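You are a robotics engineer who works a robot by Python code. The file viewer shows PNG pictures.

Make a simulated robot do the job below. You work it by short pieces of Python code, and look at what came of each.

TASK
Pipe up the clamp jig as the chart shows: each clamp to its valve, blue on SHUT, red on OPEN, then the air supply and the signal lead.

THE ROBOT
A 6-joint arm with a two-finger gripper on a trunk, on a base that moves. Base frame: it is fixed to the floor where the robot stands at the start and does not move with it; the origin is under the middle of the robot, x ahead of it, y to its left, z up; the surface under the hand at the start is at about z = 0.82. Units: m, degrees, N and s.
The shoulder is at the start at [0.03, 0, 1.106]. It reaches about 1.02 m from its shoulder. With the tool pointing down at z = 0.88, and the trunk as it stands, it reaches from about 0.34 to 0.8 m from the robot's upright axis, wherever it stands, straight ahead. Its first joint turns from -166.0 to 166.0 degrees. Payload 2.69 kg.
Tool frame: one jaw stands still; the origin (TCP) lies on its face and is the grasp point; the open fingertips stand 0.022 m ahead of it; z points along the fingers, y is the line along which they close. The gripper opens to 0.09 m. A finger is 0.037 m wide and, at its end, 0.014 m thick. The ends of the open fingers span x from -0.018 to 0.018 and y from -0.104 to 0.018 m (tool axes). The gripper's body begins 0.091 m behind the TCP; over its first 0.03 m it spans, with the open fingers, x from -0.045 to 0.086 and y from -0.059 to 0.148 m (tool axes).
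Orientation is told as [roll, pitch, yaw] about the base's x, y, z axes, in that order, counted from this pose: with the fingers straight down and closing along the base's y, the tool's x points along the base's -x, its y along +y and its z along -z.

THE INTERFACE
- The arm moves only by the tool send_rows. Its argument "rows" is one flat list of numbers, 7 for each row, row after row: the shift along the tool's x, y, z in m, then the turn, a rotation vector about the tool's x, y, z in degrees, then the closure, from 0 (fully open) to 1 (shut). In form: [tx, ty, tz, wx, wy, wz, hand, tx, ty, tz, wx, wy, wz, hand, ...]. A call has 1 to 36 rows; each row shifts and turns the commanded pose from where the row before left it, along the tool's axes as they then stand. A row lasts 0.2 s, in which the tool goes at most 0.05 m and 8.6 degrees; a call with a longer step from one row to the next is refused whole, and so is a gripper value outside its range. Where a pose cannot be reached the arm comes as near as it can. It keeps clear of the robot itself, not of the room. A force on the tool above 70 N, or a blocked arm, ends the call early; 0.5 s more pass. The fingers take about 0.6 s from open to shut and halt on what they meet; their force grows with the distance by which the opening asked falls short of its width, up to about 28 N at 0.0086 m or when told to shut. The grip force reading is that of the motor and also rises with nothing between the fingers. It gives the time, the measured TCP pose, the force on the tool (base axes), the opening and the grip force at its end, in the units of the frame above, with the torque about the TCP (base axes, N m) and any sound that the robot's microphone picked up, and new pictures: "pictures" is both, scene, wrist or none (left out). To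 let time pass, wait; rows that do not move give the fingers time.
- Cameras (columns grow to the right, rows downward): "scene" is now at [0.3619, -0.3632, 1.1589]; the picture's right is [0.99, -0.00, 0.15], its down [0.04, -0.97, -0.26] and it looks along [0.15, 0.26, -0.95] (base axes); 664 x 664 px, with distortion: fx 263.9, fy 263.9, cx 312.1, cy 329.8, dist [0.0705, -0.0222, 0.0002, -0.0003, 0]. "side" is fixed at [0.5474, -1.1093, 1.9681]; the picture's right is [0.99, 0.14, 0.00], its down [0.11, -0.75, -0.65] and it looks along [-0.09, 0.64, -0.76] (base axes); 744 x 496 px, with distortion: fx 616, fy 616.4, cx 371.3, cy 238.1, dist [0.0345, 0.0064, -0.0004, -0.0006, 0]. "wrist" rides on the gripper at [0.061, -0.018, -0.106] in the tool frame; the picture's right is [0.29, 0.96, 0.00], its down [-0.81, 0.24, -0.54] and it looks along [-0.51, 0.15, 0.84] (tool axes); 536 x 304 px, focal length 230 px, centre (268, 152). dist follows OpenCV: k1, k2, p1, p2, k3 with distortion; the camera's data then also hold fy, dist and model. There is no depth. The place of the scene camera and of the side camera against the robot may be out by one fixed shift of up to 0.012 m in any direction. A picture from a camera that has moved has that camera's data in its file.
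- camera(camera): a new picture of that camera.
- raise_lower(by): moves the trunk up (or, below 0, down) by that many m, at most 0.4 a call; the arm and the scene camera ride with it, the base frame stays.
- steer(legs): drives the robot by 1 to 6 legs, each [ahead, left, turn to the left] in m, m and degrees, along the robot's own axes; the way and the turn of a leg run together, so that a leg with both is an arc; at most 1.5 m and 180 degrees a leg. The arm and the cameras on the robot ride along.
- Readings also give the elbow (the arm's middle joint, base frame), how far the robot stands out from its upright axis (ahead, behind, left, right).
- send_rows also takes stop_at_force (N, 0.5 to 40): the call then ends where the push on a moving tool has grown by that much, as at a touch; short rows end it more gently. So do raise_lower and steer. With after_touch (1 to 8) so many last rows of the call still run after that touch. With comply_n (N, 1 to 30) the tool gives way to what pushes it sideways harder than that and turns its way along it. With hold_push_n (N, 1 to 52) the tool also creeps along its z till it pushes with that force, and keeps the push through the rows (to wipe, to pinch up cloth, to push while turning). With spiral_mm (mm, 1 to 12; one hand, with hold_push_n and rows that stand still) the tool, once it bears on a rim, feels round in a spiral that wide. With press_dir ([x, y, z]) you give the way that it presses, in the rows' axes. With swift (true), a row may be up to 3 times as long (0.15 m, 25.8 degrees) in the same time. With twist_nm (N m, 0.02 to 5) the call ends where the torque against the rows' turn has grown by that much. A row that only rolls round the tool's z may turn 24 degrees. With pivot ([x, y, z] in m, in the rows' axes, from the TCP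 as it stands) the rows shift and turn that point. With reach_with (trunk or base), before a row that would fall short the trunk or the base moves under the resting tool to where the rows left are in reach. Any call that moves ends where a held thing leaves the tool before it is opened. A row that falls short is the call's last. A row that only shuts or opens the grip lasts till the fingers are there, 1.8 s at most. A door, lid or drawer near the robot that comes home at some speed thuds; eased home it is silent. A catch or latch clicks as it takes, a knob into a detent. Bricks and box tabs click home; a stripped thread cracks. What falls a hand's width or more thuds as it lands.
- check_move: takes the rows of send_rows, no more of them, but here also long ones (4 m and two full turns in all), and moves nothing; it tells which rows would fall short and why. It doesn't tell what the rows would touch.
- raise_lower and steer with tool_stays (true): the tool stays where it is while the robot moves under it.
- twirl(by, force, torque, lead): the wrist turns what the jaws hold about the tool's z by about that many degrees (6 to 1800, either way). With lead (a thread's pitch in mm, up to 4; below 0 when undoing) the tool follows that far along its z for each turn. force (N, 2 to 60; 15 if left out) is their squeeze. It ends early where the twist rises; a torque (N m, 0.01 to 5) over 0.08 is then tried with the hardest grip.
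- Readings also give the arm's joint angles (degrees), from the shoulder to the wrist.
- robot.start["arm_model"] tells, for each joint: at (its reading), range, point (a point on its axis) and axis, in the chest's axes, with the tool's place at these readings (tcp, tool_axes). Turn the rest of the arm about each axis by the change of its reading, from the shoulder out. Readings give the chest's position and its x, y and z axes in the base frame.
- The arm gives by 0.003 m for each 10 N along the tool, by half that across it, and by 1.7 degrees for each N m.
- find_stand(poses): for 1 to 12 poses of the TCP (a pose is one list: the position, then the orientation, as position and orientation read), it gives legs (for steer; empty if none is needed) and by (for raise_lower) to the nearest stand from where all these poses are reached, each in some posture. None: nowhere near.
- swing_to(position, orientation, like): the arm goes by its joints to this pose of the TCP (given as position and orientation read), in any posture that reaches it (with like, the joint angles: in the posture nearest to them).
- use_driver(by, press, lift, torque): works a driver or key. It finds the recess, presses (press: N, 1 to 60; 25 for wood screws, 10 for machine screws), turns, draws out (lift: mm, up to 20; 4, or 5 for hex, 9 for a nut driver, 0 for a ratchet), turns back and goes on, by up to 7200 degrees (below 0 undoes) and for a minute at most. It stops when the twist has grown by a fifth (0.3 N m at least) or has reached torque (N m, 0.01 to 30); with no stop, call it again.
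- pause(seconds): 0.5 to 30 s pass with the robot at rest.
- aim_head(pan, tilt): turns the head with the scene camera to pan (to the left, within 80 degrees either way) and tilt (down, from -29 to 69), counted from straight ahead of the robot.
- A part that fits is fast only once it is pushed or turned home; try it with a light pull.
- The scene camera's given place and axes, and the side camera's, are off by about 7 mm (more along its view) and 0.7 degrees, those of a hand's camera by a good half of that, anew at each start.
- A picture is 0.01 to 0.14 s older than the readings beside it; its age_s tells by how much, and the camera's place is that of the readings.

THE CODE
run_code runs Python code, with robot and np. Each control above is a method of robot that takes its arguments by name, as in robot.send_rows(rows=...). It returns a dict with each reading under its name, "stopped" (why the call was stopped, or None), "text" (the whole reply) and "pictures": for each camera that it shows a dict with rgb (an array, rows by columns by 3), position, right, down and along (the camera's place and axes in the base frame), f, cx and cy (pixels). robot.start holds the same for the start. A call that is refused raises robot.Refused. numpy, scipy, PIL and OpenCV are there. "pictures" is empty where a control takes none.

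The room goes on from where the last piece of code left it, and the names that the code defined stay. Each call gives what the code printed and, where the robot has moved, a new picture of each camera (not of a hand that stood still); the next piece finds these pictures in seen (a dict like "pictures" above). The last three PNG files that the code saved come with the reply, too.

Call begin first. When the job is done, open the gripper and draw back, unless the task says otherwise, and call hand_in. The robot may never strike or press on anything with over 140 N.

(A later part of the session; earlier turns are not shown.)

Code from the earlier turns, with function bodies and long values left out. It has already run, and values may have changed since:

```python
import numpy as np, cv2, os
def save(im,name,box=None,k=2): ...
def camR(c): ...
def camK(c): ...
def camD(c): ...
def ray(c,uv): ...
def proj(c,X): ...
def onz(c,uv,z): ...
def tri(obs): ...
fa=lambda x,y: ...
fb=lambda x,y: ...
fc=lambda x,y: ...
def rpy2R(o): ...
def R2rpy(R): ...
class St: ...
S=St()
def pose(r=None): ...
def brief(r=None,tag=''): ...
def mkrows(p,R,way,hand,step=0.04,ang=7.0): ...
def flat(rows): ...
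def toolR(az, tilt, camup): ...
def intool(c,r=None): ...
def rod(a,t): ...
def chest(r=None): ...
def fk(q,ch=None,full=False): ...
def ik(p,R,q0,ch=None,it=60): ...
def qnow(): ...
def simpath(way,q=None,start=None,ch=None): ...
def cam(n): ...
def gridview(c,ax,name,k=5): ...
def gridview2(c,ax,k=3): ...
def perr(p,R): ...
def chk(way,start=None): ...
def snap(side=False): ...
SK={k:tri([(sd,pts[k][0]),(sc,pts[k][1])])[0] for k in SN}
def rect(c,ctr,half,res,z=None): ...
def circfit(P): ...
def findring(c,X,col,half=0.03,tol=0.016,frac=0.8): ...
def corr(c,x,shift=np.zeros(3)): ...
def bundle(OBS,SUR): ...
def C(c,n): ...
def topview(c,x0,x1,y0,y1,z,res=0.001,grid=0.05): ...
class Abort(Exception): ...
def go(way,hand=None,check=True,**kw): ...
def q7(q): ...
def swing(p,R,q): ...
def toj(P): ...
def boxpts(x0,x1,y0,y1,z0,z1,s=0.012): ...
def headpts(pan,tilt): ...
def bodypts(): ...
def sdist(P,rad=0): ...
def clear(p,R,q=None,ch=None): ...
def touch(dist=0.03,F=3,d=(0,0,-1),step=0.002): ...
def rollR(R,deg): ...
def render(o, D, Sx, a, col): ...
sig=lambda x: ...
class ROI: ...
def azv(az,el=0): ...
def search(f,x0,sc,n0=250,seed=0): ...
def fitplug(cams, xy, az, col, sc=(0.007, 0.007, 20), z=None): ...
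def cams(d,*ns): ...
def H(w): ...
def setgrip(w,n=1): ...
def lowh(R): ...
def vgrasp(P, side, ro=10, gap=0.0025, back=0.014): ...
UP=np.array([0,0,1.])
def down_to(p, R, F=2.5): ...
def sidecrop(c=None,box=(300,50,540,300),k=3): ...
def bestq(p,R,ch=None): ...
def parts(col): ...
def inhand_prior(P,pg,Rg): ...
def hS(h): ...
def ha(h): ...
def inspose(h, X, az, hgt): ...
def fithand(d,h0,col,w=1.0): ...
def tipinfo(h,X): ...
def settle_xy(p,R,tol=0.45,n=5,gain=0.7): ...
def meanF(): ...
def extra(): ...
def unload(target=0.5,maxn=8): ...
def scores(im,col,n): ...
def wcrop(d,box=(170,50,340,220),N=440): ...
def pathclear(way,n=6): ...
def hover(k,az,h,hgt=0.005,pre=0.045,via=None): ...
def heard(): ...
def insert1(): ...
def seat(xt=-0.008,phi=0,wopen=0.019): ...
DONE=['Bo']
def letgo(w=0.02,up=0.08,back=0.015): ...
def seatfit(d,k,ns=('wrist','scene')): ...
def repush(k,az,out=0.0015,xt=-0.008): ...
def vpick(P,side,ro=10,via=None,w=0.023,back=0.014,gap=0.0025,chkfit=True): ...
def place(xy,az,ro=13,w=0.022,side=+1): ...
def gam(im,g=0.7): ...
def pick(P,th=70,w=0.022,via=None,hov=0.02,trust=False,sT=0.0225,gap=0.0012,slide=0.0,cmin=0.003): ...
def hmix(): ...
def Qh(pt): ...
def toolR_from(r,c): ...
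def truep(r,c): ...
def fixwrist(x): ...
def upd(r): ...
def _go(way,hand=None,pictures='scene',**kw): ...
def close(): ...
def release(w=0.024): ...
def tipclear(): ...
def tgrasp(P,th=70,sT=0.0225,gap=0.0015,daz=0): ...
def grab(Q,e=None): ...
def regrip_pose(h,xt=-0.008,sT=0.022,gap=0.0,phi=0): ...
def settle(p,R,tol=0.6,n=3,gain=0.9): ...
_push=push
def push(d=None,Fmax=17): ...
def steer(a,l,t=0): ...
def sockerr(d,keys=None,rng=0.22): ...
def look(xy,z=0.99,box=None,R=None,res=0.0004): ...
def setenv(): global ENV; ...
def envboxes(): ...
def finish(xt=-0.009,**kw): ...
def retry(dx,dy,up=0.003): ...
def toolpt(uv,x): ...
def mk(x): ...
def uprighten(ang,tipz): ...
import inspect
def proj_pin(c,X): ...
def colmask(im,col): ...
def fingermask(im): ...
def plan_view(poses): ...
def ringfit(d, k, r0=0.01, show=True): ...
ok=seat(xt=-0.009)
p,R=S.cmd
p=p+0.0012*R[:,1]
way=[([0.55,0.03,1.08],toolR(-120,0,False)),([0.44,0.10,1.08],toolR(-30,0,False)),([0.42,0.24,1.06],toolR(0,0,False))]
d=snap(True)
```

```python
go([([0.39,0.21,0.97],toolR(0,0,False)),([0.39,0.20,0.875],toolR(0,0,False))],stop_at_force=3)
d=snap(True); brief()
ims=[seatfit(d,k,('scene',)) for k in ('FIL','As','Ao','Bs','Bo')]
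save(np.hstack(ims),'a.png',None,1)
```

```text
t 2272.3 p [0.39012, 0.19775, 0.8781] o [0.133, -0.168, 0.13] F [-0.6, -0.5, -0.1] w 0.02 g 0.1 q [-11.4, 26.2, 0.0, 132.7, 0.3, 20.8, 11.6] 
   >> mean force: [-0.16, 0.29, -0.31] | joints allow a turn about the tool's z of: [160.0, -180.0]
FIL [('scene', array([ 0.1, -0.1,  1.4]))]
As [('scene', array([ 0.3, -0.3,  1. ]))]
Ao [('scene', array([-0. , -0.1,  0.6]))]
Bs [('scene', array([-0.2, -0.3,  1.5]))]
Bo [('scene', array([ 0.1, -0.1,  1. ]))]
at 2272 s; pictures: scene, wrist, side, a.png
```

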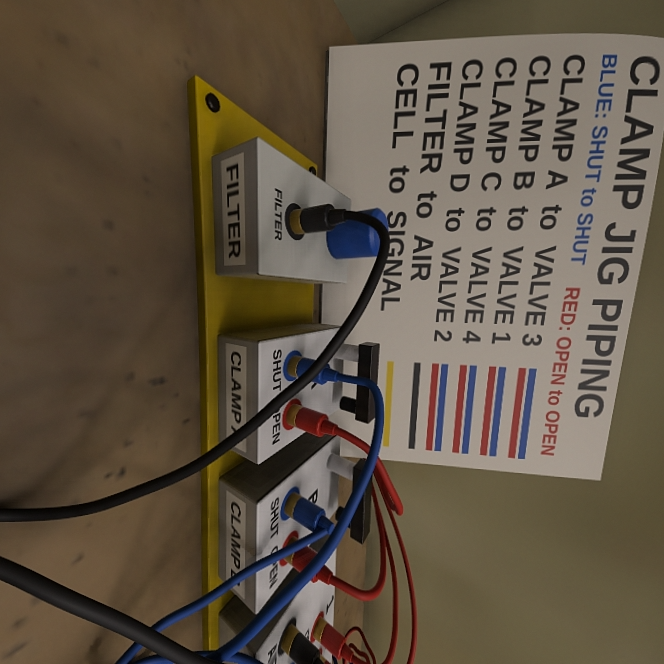

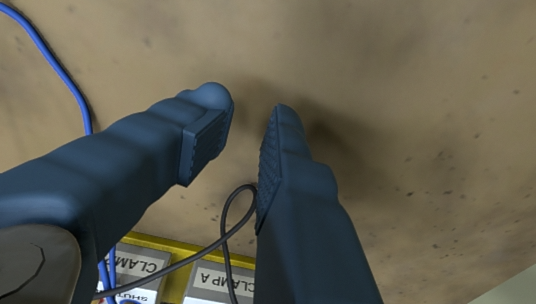

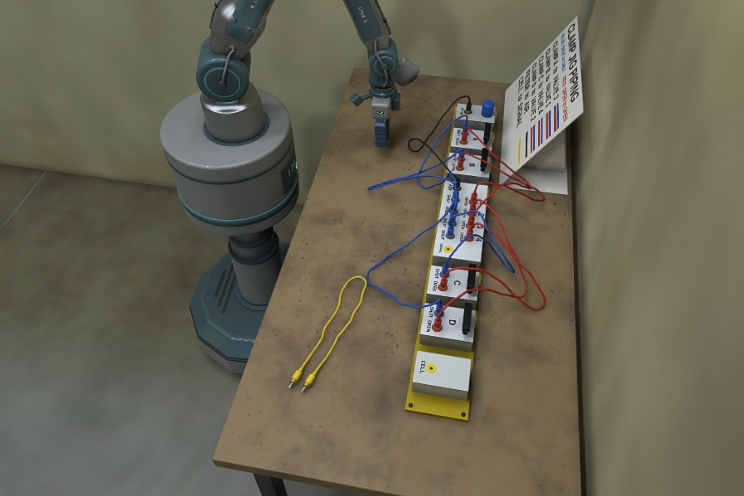

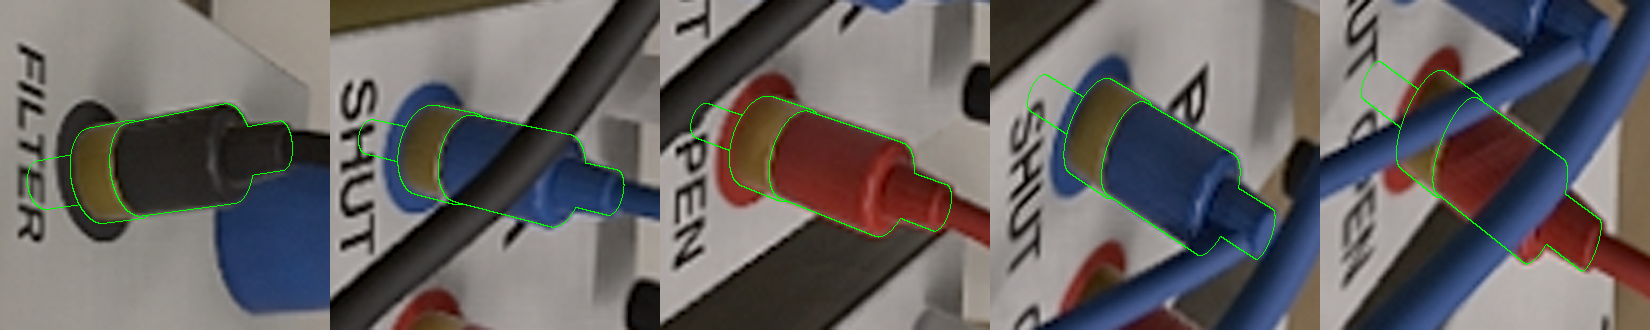

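```python
go([([0.39,0.20,1.1],toolR(0,0,False)),([0.40,0.05,1.1],toolR(0,0,False))])
upd(robot.aim_head(pan=10,tilt=15))
steer(0,-0.36)
d=look((0.33,-0.50),0.99,box=(0.18,0.62,-0.66,-0.2),res=0.0005)
brief()
```

```text
[-0.0132, -0.2464, 0.6] None 
 t 2283.0 p [0.36084, -0.59125, 0.98826] o [0.222, -0.136, 0.193] F [0.3, -0.4, 0.0] w 0.02 g 0.0 q [45.6, 23.0, 0.0, 111.9, 0.4, 45.0, -45.5] 
   >> mean force: [-0.03, 0.3, 0.15] | joints allow a turn about the tool's z of: [210.0, -120.0]
at 2283 s; pictures: scene, wrist, side, c.png
```

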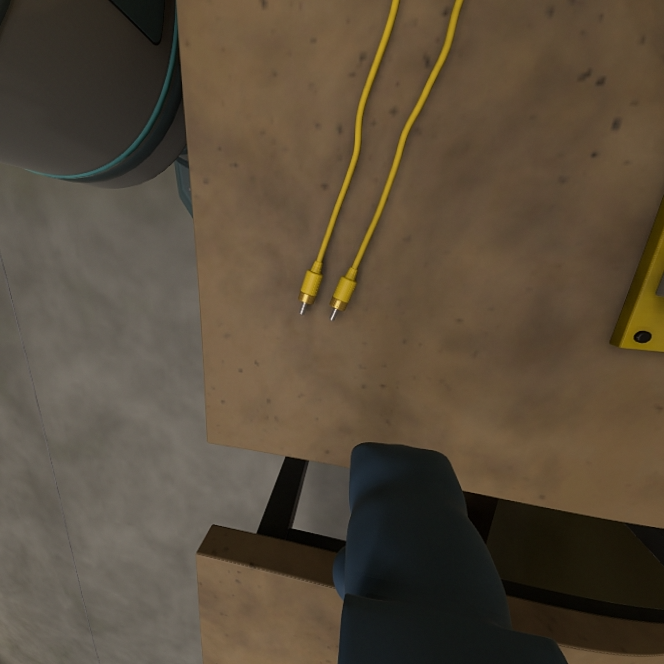

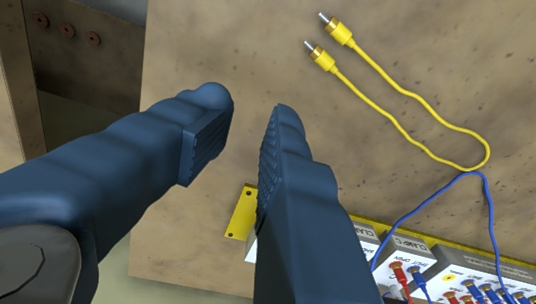

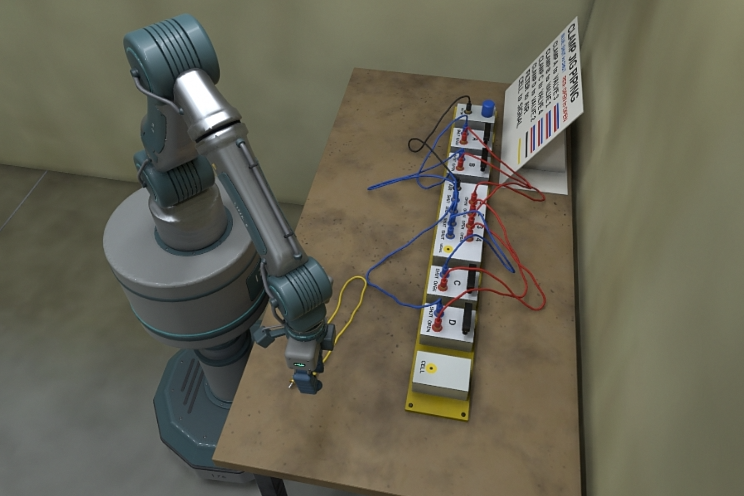

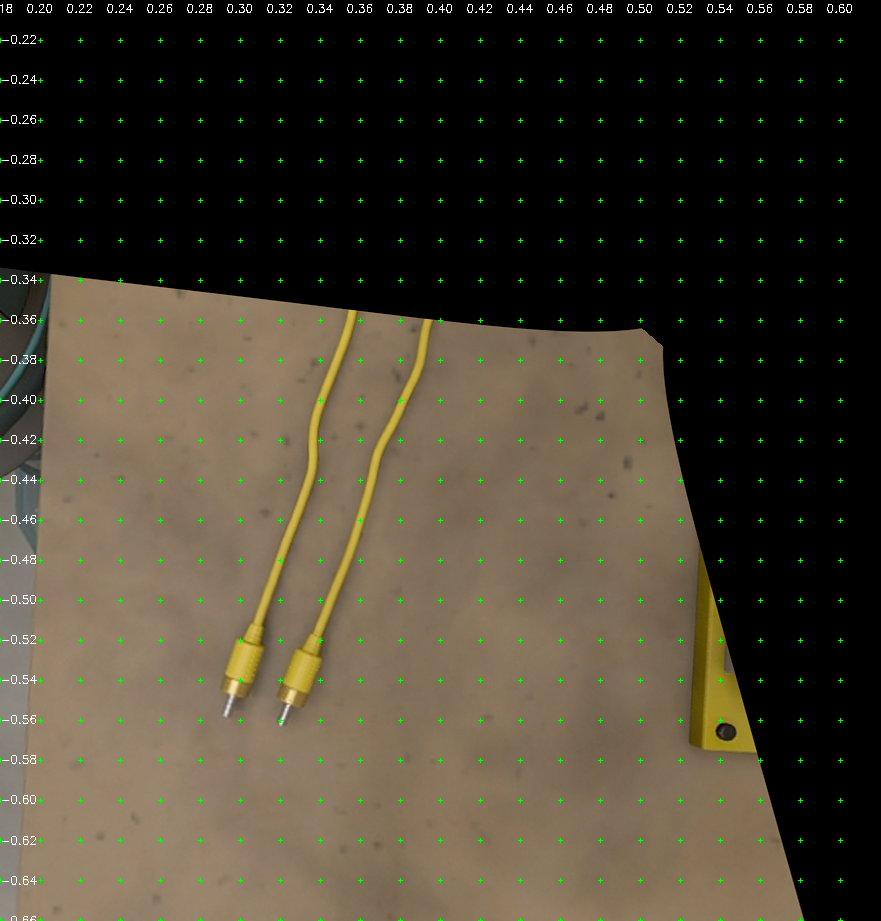

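```python
d=look((0.325,-0.535),0.90,box=(0.26,0.38,-0.59,-0.47),res=0.00013); dY=d
P1=fitplug(cams(d,'scene','wrist'),(0.3305,-0.537),-113,'y',(0.003,0.003,8))
P2=fitplug(cams(d,'scene','wrist'),(0.3015,-0.532),-108,'y',(0.003,0.003,8))
for Q in (P1,P2): print({k:v for k,v in Q.items() if k!='img'})
save(np.vstack([P1['img'],P2['img']]),'a.png',None,1.2)
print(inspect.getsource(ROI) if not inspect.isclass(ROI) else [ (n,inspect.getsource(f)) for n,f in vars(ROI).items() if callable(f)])
```

```text
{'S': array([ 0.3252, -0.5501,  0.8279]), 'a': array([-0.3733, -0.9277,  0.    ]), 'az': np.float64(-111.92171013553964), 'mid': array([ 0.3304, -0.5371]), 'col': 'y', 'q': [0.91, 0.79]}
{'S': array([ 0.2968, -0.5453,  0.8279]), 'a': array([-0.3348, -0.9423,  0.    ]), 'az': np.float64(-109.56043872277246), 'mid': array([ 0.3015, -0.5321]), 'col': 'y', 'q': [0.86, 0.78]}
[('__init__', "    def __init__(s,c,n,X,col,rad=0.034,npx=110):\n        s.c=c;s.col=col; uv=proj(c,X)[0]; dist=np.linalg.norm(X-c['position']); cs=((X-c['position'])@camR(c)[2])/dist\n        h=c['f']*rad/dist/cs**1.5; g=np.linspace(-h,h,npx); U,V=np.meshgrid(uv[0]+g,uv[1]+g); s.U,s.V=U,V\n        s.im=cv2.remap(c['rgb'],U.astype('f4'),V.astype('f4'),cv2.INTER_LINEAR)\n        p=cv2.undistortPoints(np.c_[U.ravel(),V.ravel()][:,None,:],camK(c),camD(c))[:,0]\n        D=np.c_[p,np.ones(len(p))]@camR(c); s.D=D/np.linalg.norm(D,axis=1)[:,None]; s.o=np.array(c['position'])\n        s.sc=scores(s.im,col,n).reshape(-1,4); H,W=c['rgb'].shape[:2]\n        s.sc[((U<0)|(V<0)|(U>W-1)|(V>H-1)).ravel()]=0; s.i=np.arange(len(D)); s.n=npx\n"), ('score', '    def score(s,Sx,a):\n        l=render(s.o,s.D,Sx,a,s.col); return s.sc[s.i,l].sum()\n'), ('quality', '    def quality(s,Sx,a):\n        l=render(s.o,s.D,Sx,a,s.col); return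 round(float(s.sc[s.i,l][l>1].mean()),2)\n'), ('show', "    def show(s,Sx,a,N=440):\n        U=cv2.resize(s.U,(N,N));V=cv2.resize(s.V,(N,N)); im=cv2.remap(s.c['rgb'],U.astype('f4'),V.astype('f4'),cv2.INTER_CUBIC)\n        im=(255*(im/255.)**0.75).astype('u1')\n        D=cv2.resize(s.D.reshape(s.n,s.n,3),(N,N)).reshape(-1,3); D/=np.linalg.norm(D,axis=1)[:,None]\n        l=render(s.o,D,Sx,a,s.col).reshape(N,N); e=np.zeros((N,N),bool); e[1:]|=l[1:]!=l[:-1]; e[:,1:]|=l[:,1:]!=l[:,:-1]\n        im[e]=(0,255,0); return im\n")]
at 2285 s; pictures: scene, wrist, side, c.png, a.png
```

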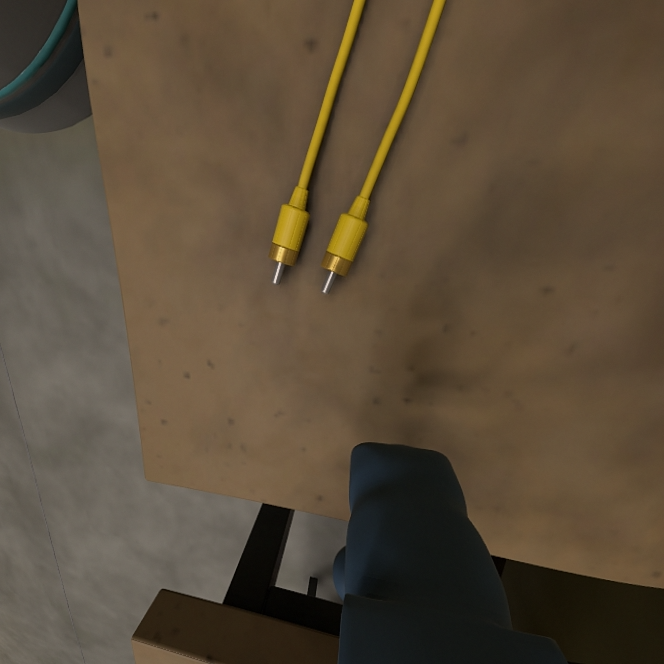

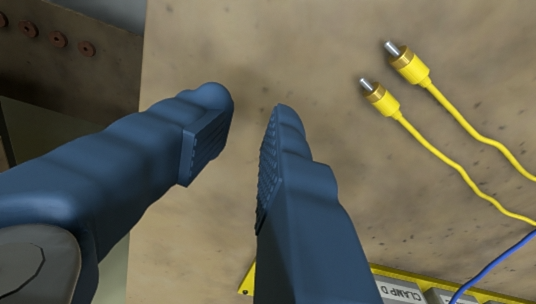

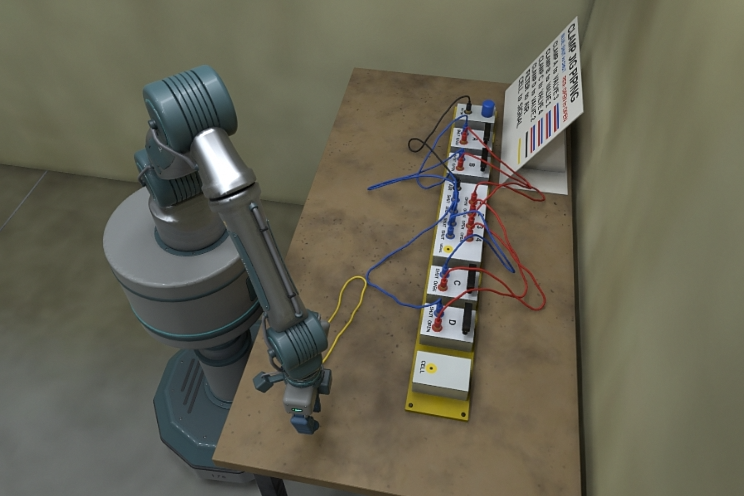

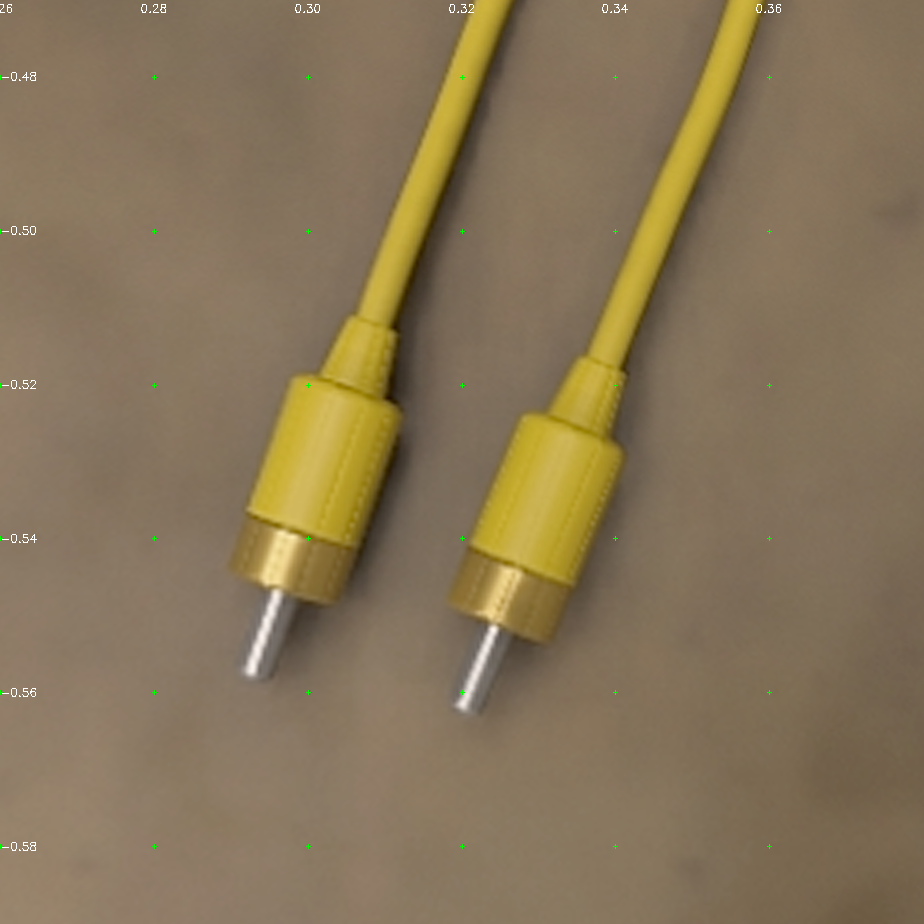

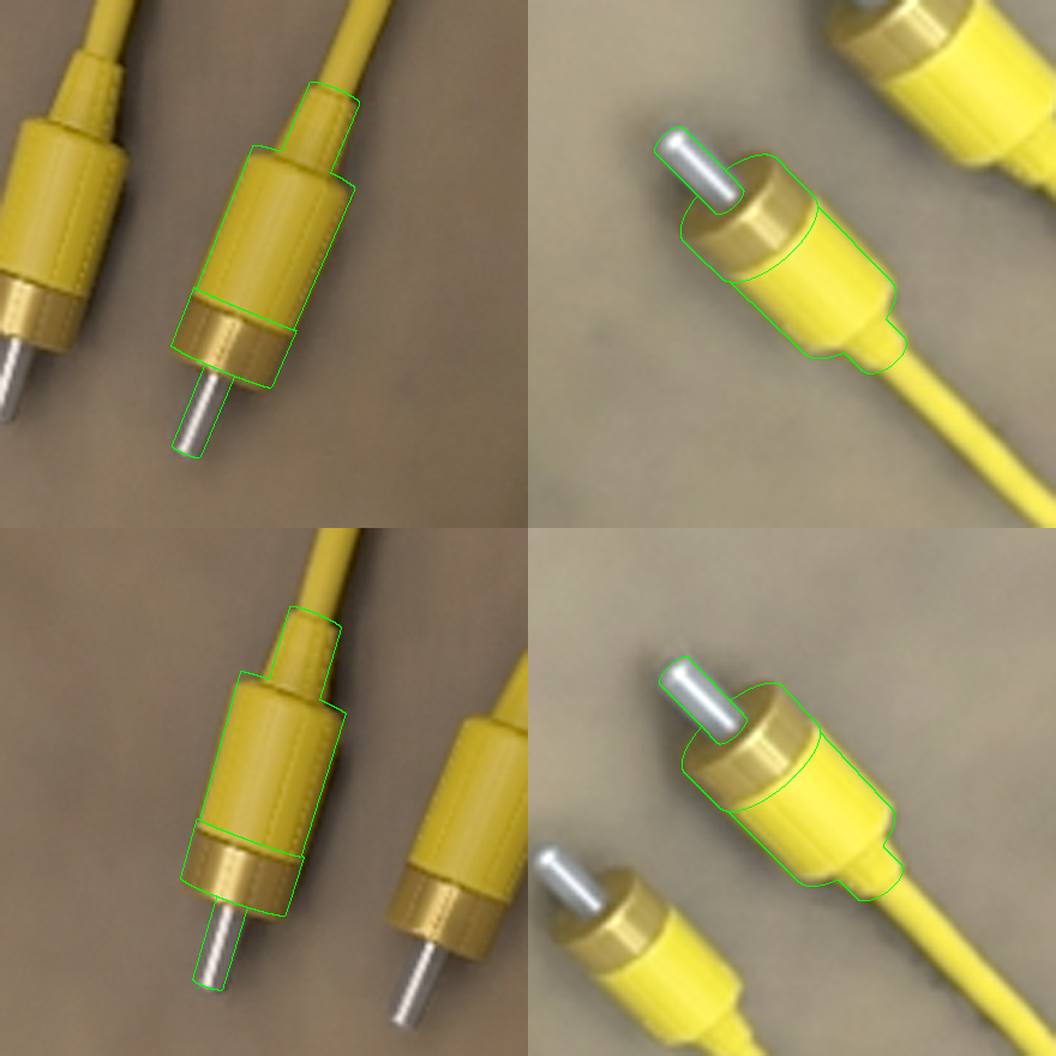

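```python
P=P1
p,R=tgrasp(P,62,0.0225,0.0008)
via=[([0.35,-0.55,1.0],toolR(20,0,False)),([0.35,-0.52,0.99],toolR(P['az'],25,True))]
way=via+[(p+0.08*UP,R),(p,R)]
print(p,clear(p,R,bestq(p,R)),simpath(way)); print(chk(way))
B=bodypts()@R.T+p; bx=np.array(S.r['robot x, y, heading'][:2]); rr=np.linalg.norm(B[:,:2]-bx,axis=1); print(rr.min(),B[rr.argmin()])
print(S.r['text'][:1500])
```

```text
[ 0.3257 -0.5282  0.8434] (0.0236, 'table') {'margin': np.float64(17.3), 'err': np.float64(0.0), 'jump': np.float64(6.8), 'qs': [array([ 43.,  18., 118.,   0.,  44., -62.]), array([ 26.,  18., 126., -39.,  42., -63.]), array([ 13.,  40., 129., -75.,  64., -12.]), array([ 13.,  52., 125., -79.,  62.,  -3.])]}
every row is in reach
0.2989838946331121 [ 0.2577 -0.3727  0.8744]
clock: 2285.0
position: [0.3559, -0.6271, 0.8999]
orientation: [0.3, -0.1, 0.2]
force: [0.8, 0.3, 0.4]
mean force: [-0.32, -0.08, 0.14]
wrist_torque: [-0.01, 0.0, -0.02]
width: 0.02
gripper_force: 0.0
joint angles: [48.8, 33.8, 0.0, 110.3, 0.5, 35.7, -48.8]
elbow: [0.1842, -0.4371, 1.4188]
joints allow a turn about the tool's z of: [220.0, -120.0]
trunk travel left (down, up): [-0.175, 0.365]
robot x, y, heading: [-0.0132, -0.2461, 0.6]
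stands out: [0.43, 0.27, 0.27, 0.449]
chest position: [-0.015, -0.2486, 1.1061]
chest axes: [[0.9999, 0.0113, -0.0022], [-0.0113, 0.9999, 0.002], [0.0022, -0.002, 1.0]]
head pan, tilt: [10.0, 14.9]
at 2285 s; pictures: scene, wrist, side
```

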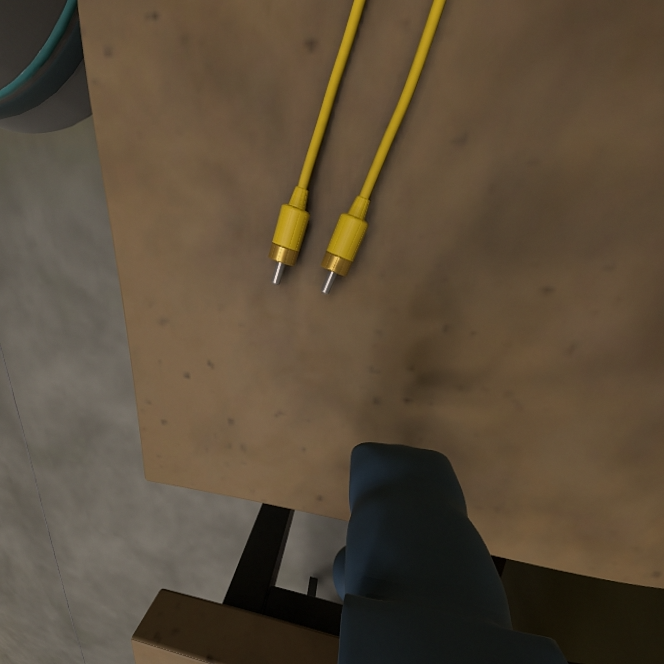

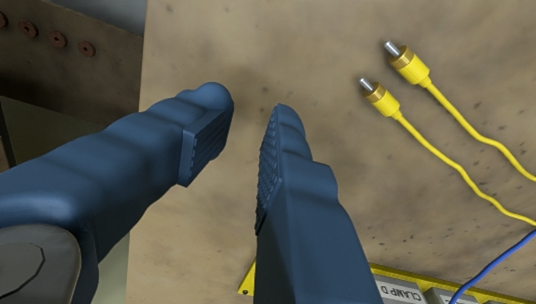

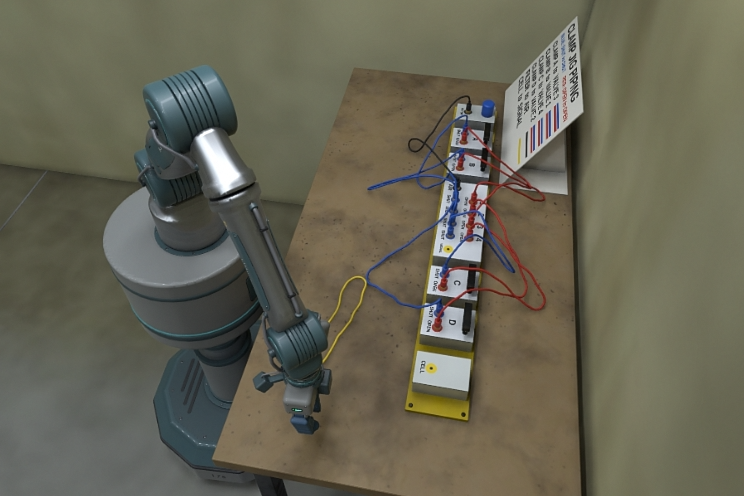

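```python
Hh=pick(P,th=62,w=0.022,via=via,gap=0.0009)
print(Hh); brief()
```

```text
pick [ 0.3256 -0.5282  0.8434] clear (0.0236, 'table')
refit [-0.1  1.   0. ] 0.2 [0.76]
down: dz 0.4 xy err [-0.6 -0.5] F [0.3, -0.3, 2.0] True
width 0.0129 28.6 prior [-0.004  -0.0069  0.0263 61.751   0.    ] fit [-0.0047 -0.0064  0.0259 61.0943 -1.0255] 0.57
[-0.0043 -0.0064  0.0261 61.4227 -1.0255]
 t 2300.5 p [0.32488, -0.5272, 0.86252] o [0.176, 62.094, 68.069] F [-0.3, -0.3, 0.0] w 0.0129 g 28.6 q [13.2, 48.4, 0.0, 127.1, -78.2, 62.9, -4.9] 
   >> mean force: [-0.02, 0.07, -0.37] | joints allow a turn about the tool's z of: [170.0, -160.0]
at 2301 s; pictures: scene, wrist, side, a.png
```

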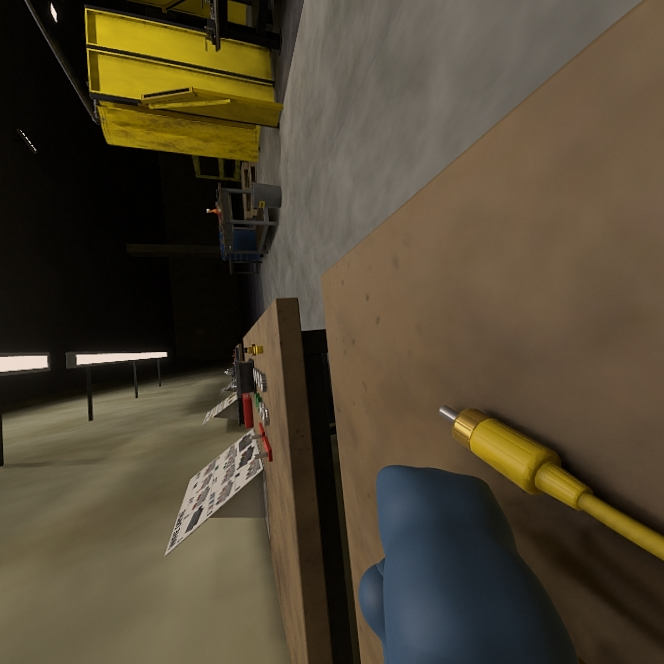

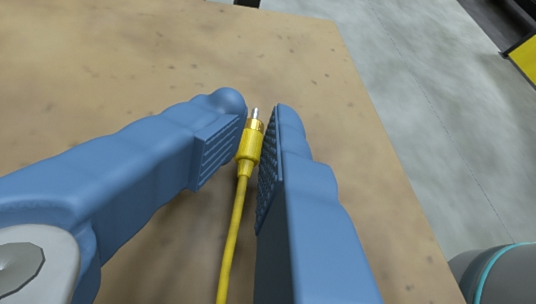

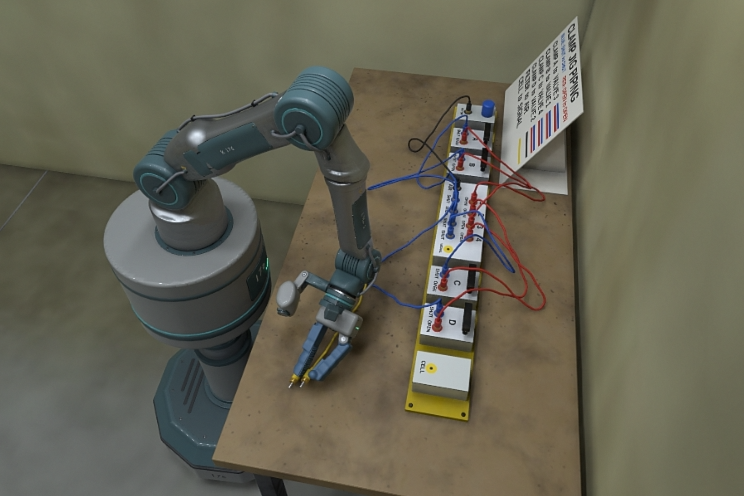

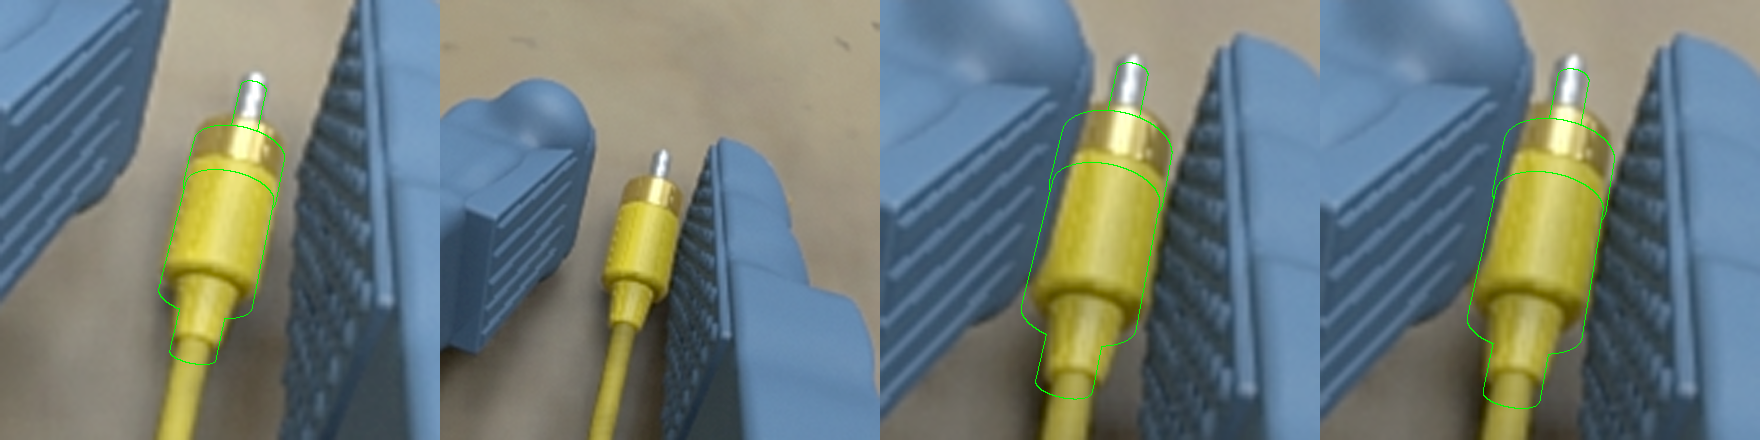

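```python
AZ=65
p,R=inspose(Hh,SK['CELL'],AZ,0.005)
way=[(S.cmd[0]+0.06*UP,S.cmd[1]),([0.38,-0.52,0.96],toolR(P['az'],25,True)),([0.46,-0.52,0.97],toolR(AZ,5,False)),(p+0.05*UP-np.array([0.02,0,0]),R),(p+0.035*UP,R)]
print(simpath(way),pathclear(way))
go(way,step=0.015,ang=5)
brief(); d=snap(True); print(sockerr(d),ringfit(d,'CELL'))
pp,RR=pose(); ro=ROI(C(d['wrist'],'wrist'),'wrist',pp+RR@(hS(Hh)-0.008*ha(Hh)),'y',0.024)
save(np.hstack([ro.show(pp+RR@hS(Hh),RR@ha(Hh),800),ro.show(pp+RR@hS(S.h1),RR@ha(S.h1),800)]),'a.png',None,1)
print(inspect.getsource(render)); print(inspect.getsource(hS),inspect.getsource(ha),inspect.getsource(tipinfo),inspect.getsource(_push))
```

```text
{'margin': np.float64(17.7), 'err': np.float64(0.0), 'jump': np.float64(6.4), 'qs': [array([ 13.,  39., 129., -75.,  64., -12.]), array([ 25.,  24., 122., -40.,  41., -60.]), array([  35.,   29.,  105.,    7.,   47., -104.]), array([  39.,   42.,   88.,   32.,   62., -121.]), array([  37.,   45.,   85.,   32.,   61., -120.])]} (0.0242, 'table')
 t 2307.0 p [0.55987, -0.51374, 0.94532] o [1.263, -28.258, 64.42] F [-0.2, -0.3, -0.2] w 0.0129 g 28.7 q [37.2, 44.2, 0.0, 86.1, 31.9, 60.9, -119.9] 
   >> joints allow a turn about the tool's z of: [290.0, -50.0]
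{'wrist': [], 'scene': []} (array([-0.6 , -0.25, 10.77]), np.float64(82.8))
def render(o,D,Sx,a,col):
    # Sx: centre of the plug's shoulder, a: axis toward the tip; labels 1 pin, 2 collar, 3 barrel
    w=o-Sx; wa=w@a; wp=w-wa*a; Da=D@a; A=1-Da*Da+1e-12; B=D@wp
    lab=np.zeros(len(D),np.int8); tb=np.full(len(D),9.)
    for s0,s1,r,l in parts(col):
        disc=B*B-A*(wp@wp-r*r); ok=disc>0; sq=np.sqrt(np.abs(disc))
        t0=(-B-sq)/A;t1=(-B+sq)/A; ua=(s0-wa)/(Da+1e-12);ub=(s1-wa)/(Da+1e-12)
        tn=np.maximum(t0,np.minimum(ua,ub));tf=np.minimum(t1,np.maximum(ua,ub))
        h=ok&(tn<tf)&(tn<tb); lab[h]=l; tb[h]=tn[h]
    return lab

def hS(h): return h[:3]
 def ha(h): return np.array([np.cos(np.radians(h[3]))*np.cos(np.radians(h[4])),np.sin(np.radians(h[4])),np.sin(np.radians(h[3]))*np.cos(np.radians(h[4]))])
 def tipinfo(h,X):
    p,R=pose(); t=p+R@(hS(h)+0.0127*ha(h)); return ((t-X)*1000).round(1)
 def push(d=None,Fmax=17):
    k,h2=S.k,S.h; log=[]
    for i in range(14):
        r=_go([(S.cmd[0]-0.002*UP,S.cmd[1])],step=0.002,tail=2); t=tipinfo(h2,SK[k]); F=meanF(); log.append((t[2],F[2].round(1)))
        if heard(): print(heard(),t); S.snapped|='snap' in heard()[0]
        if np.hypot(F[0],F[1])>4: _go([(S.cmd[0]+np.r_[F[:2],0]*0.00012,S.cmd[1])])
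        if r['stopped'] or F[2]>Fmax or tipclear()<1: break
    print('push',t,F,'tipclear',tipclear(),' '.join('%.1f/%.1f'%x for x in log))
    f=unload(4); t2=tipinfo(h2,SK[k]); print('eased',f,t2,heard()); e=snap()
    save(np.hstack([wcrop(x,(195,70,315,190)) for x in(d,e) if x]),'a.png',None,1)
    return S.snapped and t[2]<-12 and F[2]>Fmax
at 2308 s; pictures: scene, wrist, side, a.png
```

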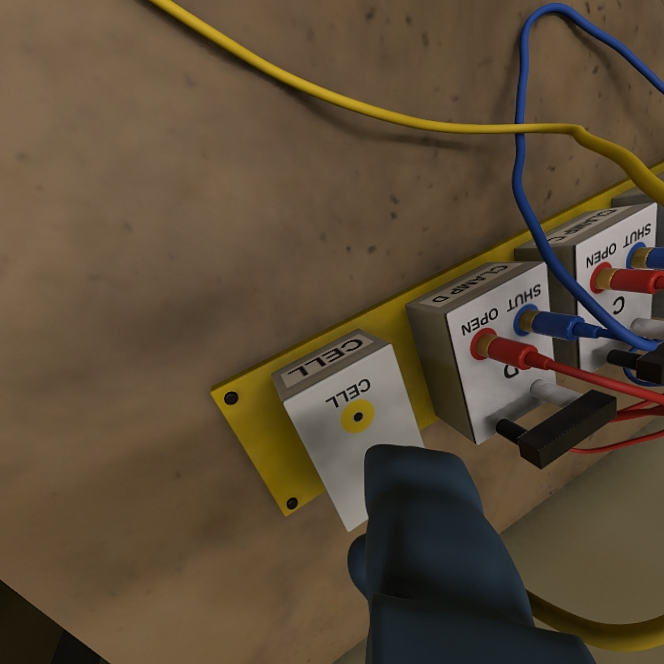

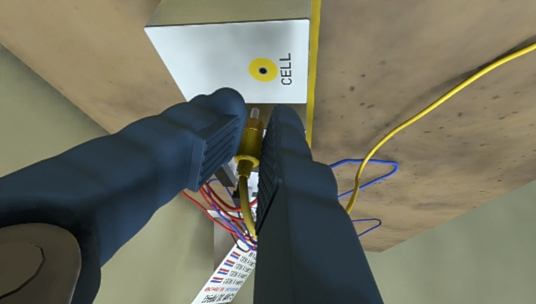

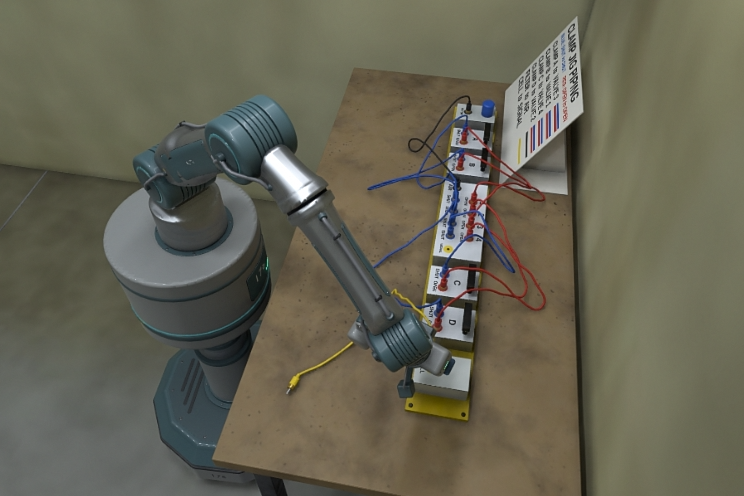

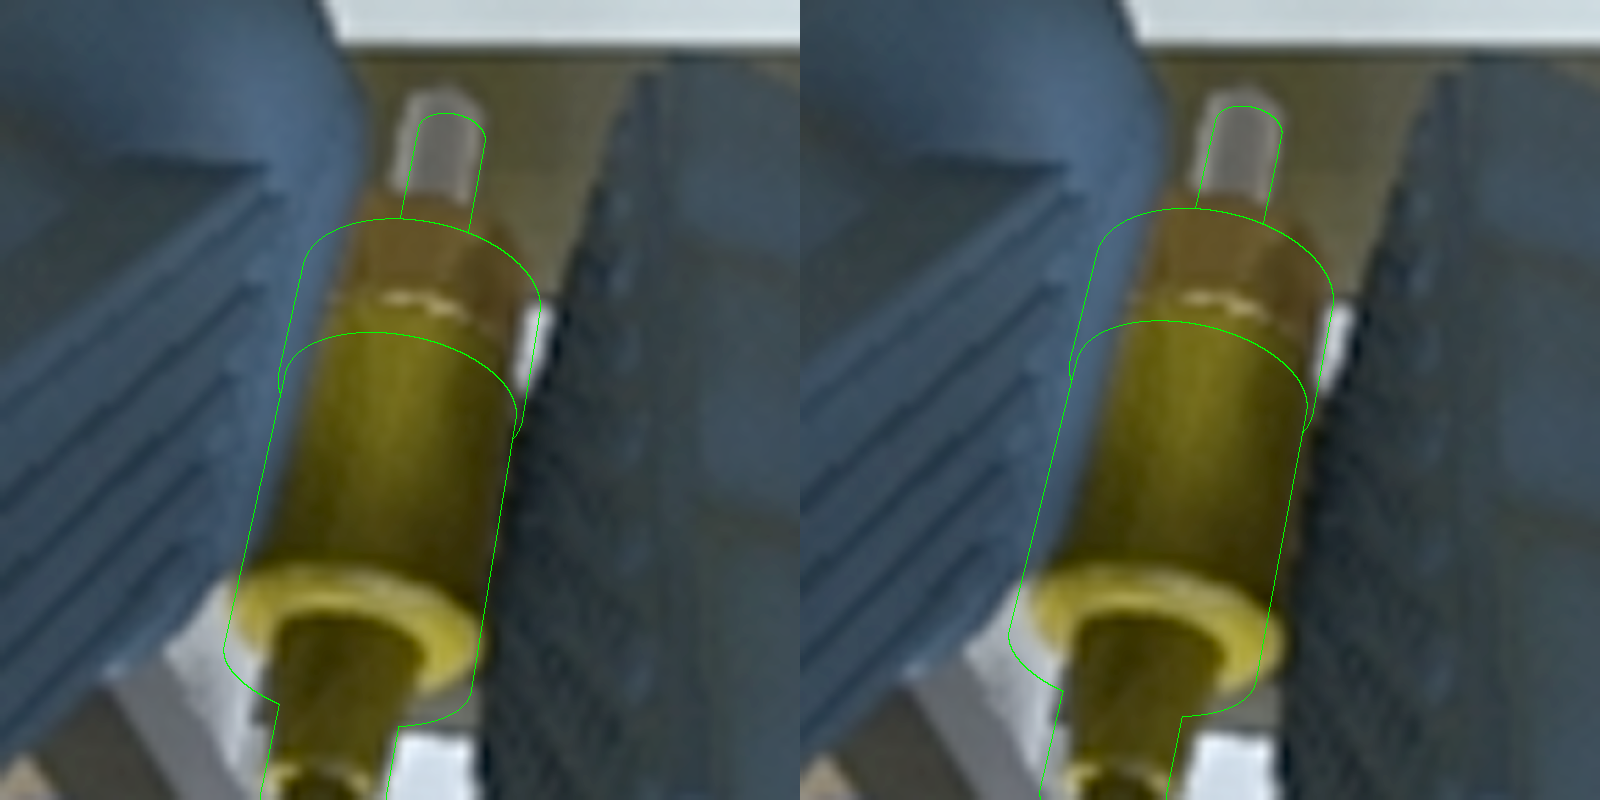

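```python
print(parts('y'),S.h1)
hy=S.h1.copy(); hy[:3]+=0.0014*ha(hy); hy[1]=-0.0068; hy[4]=-2.3
def ringfit2(d,k,n,r0=0.0108):
    from scipy.ndimage import map_coordinates
    from scipy.optimize import minimize
    c=C(d[n],n); im=d[n]['rgb'].astype(np.float32); g=im[...,2]/(im[...,0]+1)*100
    an=np.linspace(0,2*np.pi,72,endpoint=False); U=np.c_[np.cos(an),np.sin(an),0*an]
    def sc(x):
        X=SK[k]+np.r_[x[:2],0]/1000
        a=proj(c,X+U*(x[2]+0.8)/1000); b=proj(c,X+U*(x[2]-0.8)/1000)
        return -(map_coordinates(g,a[:,::-1].T,order=1)-map_coordinates(g,b[:,::-1].T,order=1)).mean()
    best=min((minimize(sc,[i,j,r0*1000],method='Nelder-Mead',options=dict(initial_simplex=np.array([[i,j,r0*1000]]*4)+np.r_[np.zeros((1,3)),np.eye(3)*0.7])) for i in(-1.5,0,1.5) for j in(-1.5,0,1.5)),key=lambda r:r.fun)
    return best.x.round(2),round(-best.fun,1)
print(ringfit2(d,'CELL','wrist'),ringfit2(d,'CELL','scene'))
ro2=ROI(C(d['wrist'],'wrist'),'wrist',SK['CELL'],'y',0.014)
im2=cv2.remap(d['wrist']['rgb'],cv2.resize(ro2.U,(800,800)).astype('f4'),cv2.resize(ro2.V,(800,800)).astype('f4'),cv2.INTER_CUBIC)
save(np.hstack([ro.show(pp+RR@hS(hy),RR@ha(hy),800),im2]),'a.png',None,1); print(hy)
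```

```text
[(0, 0.0127, 0.0022, 1), (-0.008, 0, 0.0075, 2), (-0.0265, -0.008, 0.0071, 3), (-0.0355, -0.0265, 0.0034, 3)] [-0.004  -0.0069  0.0263 61.751   0.    ]
(array([-0.56, -0.3 , 10.84]), np.float64(50.2)) (array([ 0.02, -0.03, 11.13]), np.float64(52.1))
[-0.0033 -0.0068  0.0275 61.751  -2.3   ]
at 2308 s; pictures: a.png
```

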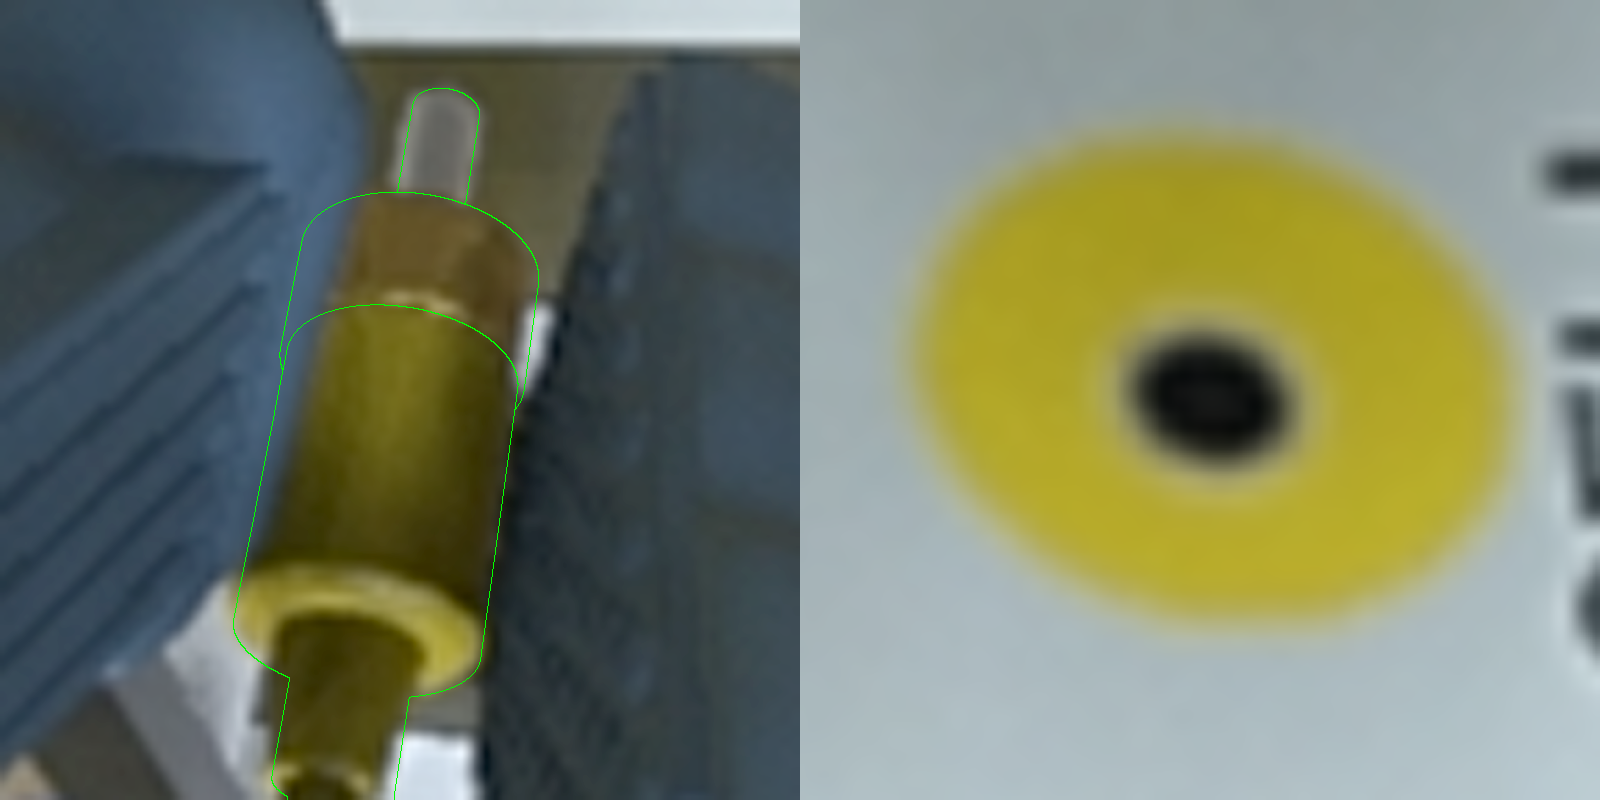

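```python
Hh=hy.copy()
hover('CELL',AZ,Hh,pre=0.025)
d=retry(-0.5,-0.3,up=-0.003)
pp,RR=pose(); ro=ROI(C(d['wrist'],'wrist'),'wrist',pp+RR@(hS(Hh)+0.008*ha(Hh)),'y',0.018)
im=ro.show(pp+RR@hS(Hh),RR@ha(Hh),700)
im2=cv2.remap(d['wrist']['rgb'],cv2.resize(ro.U,(700,700)).astype('f4'),cv2.resize(ro.V,(700,700)).astype('f4'),cv2.INTER_CUBIC)
save(np.hstack([im,im2]),'b.png',None,1)
```

```text
clear (0.0246, 'jig') (0.091, 'jig')
{'wrist': [], 'scene': []}
tip [-0.2  0.   4.6] [-0.2  -0.03 -0.14] [37.1, 47.6, 0.0, 85.4, 32.2, 59.4, -120.7]
retry at [-0.7 -0.1  1.2] [-0.33 -0.13 -0.48]
at 2314 s; pictures: scene, wrist, side, a.png, b.png
```

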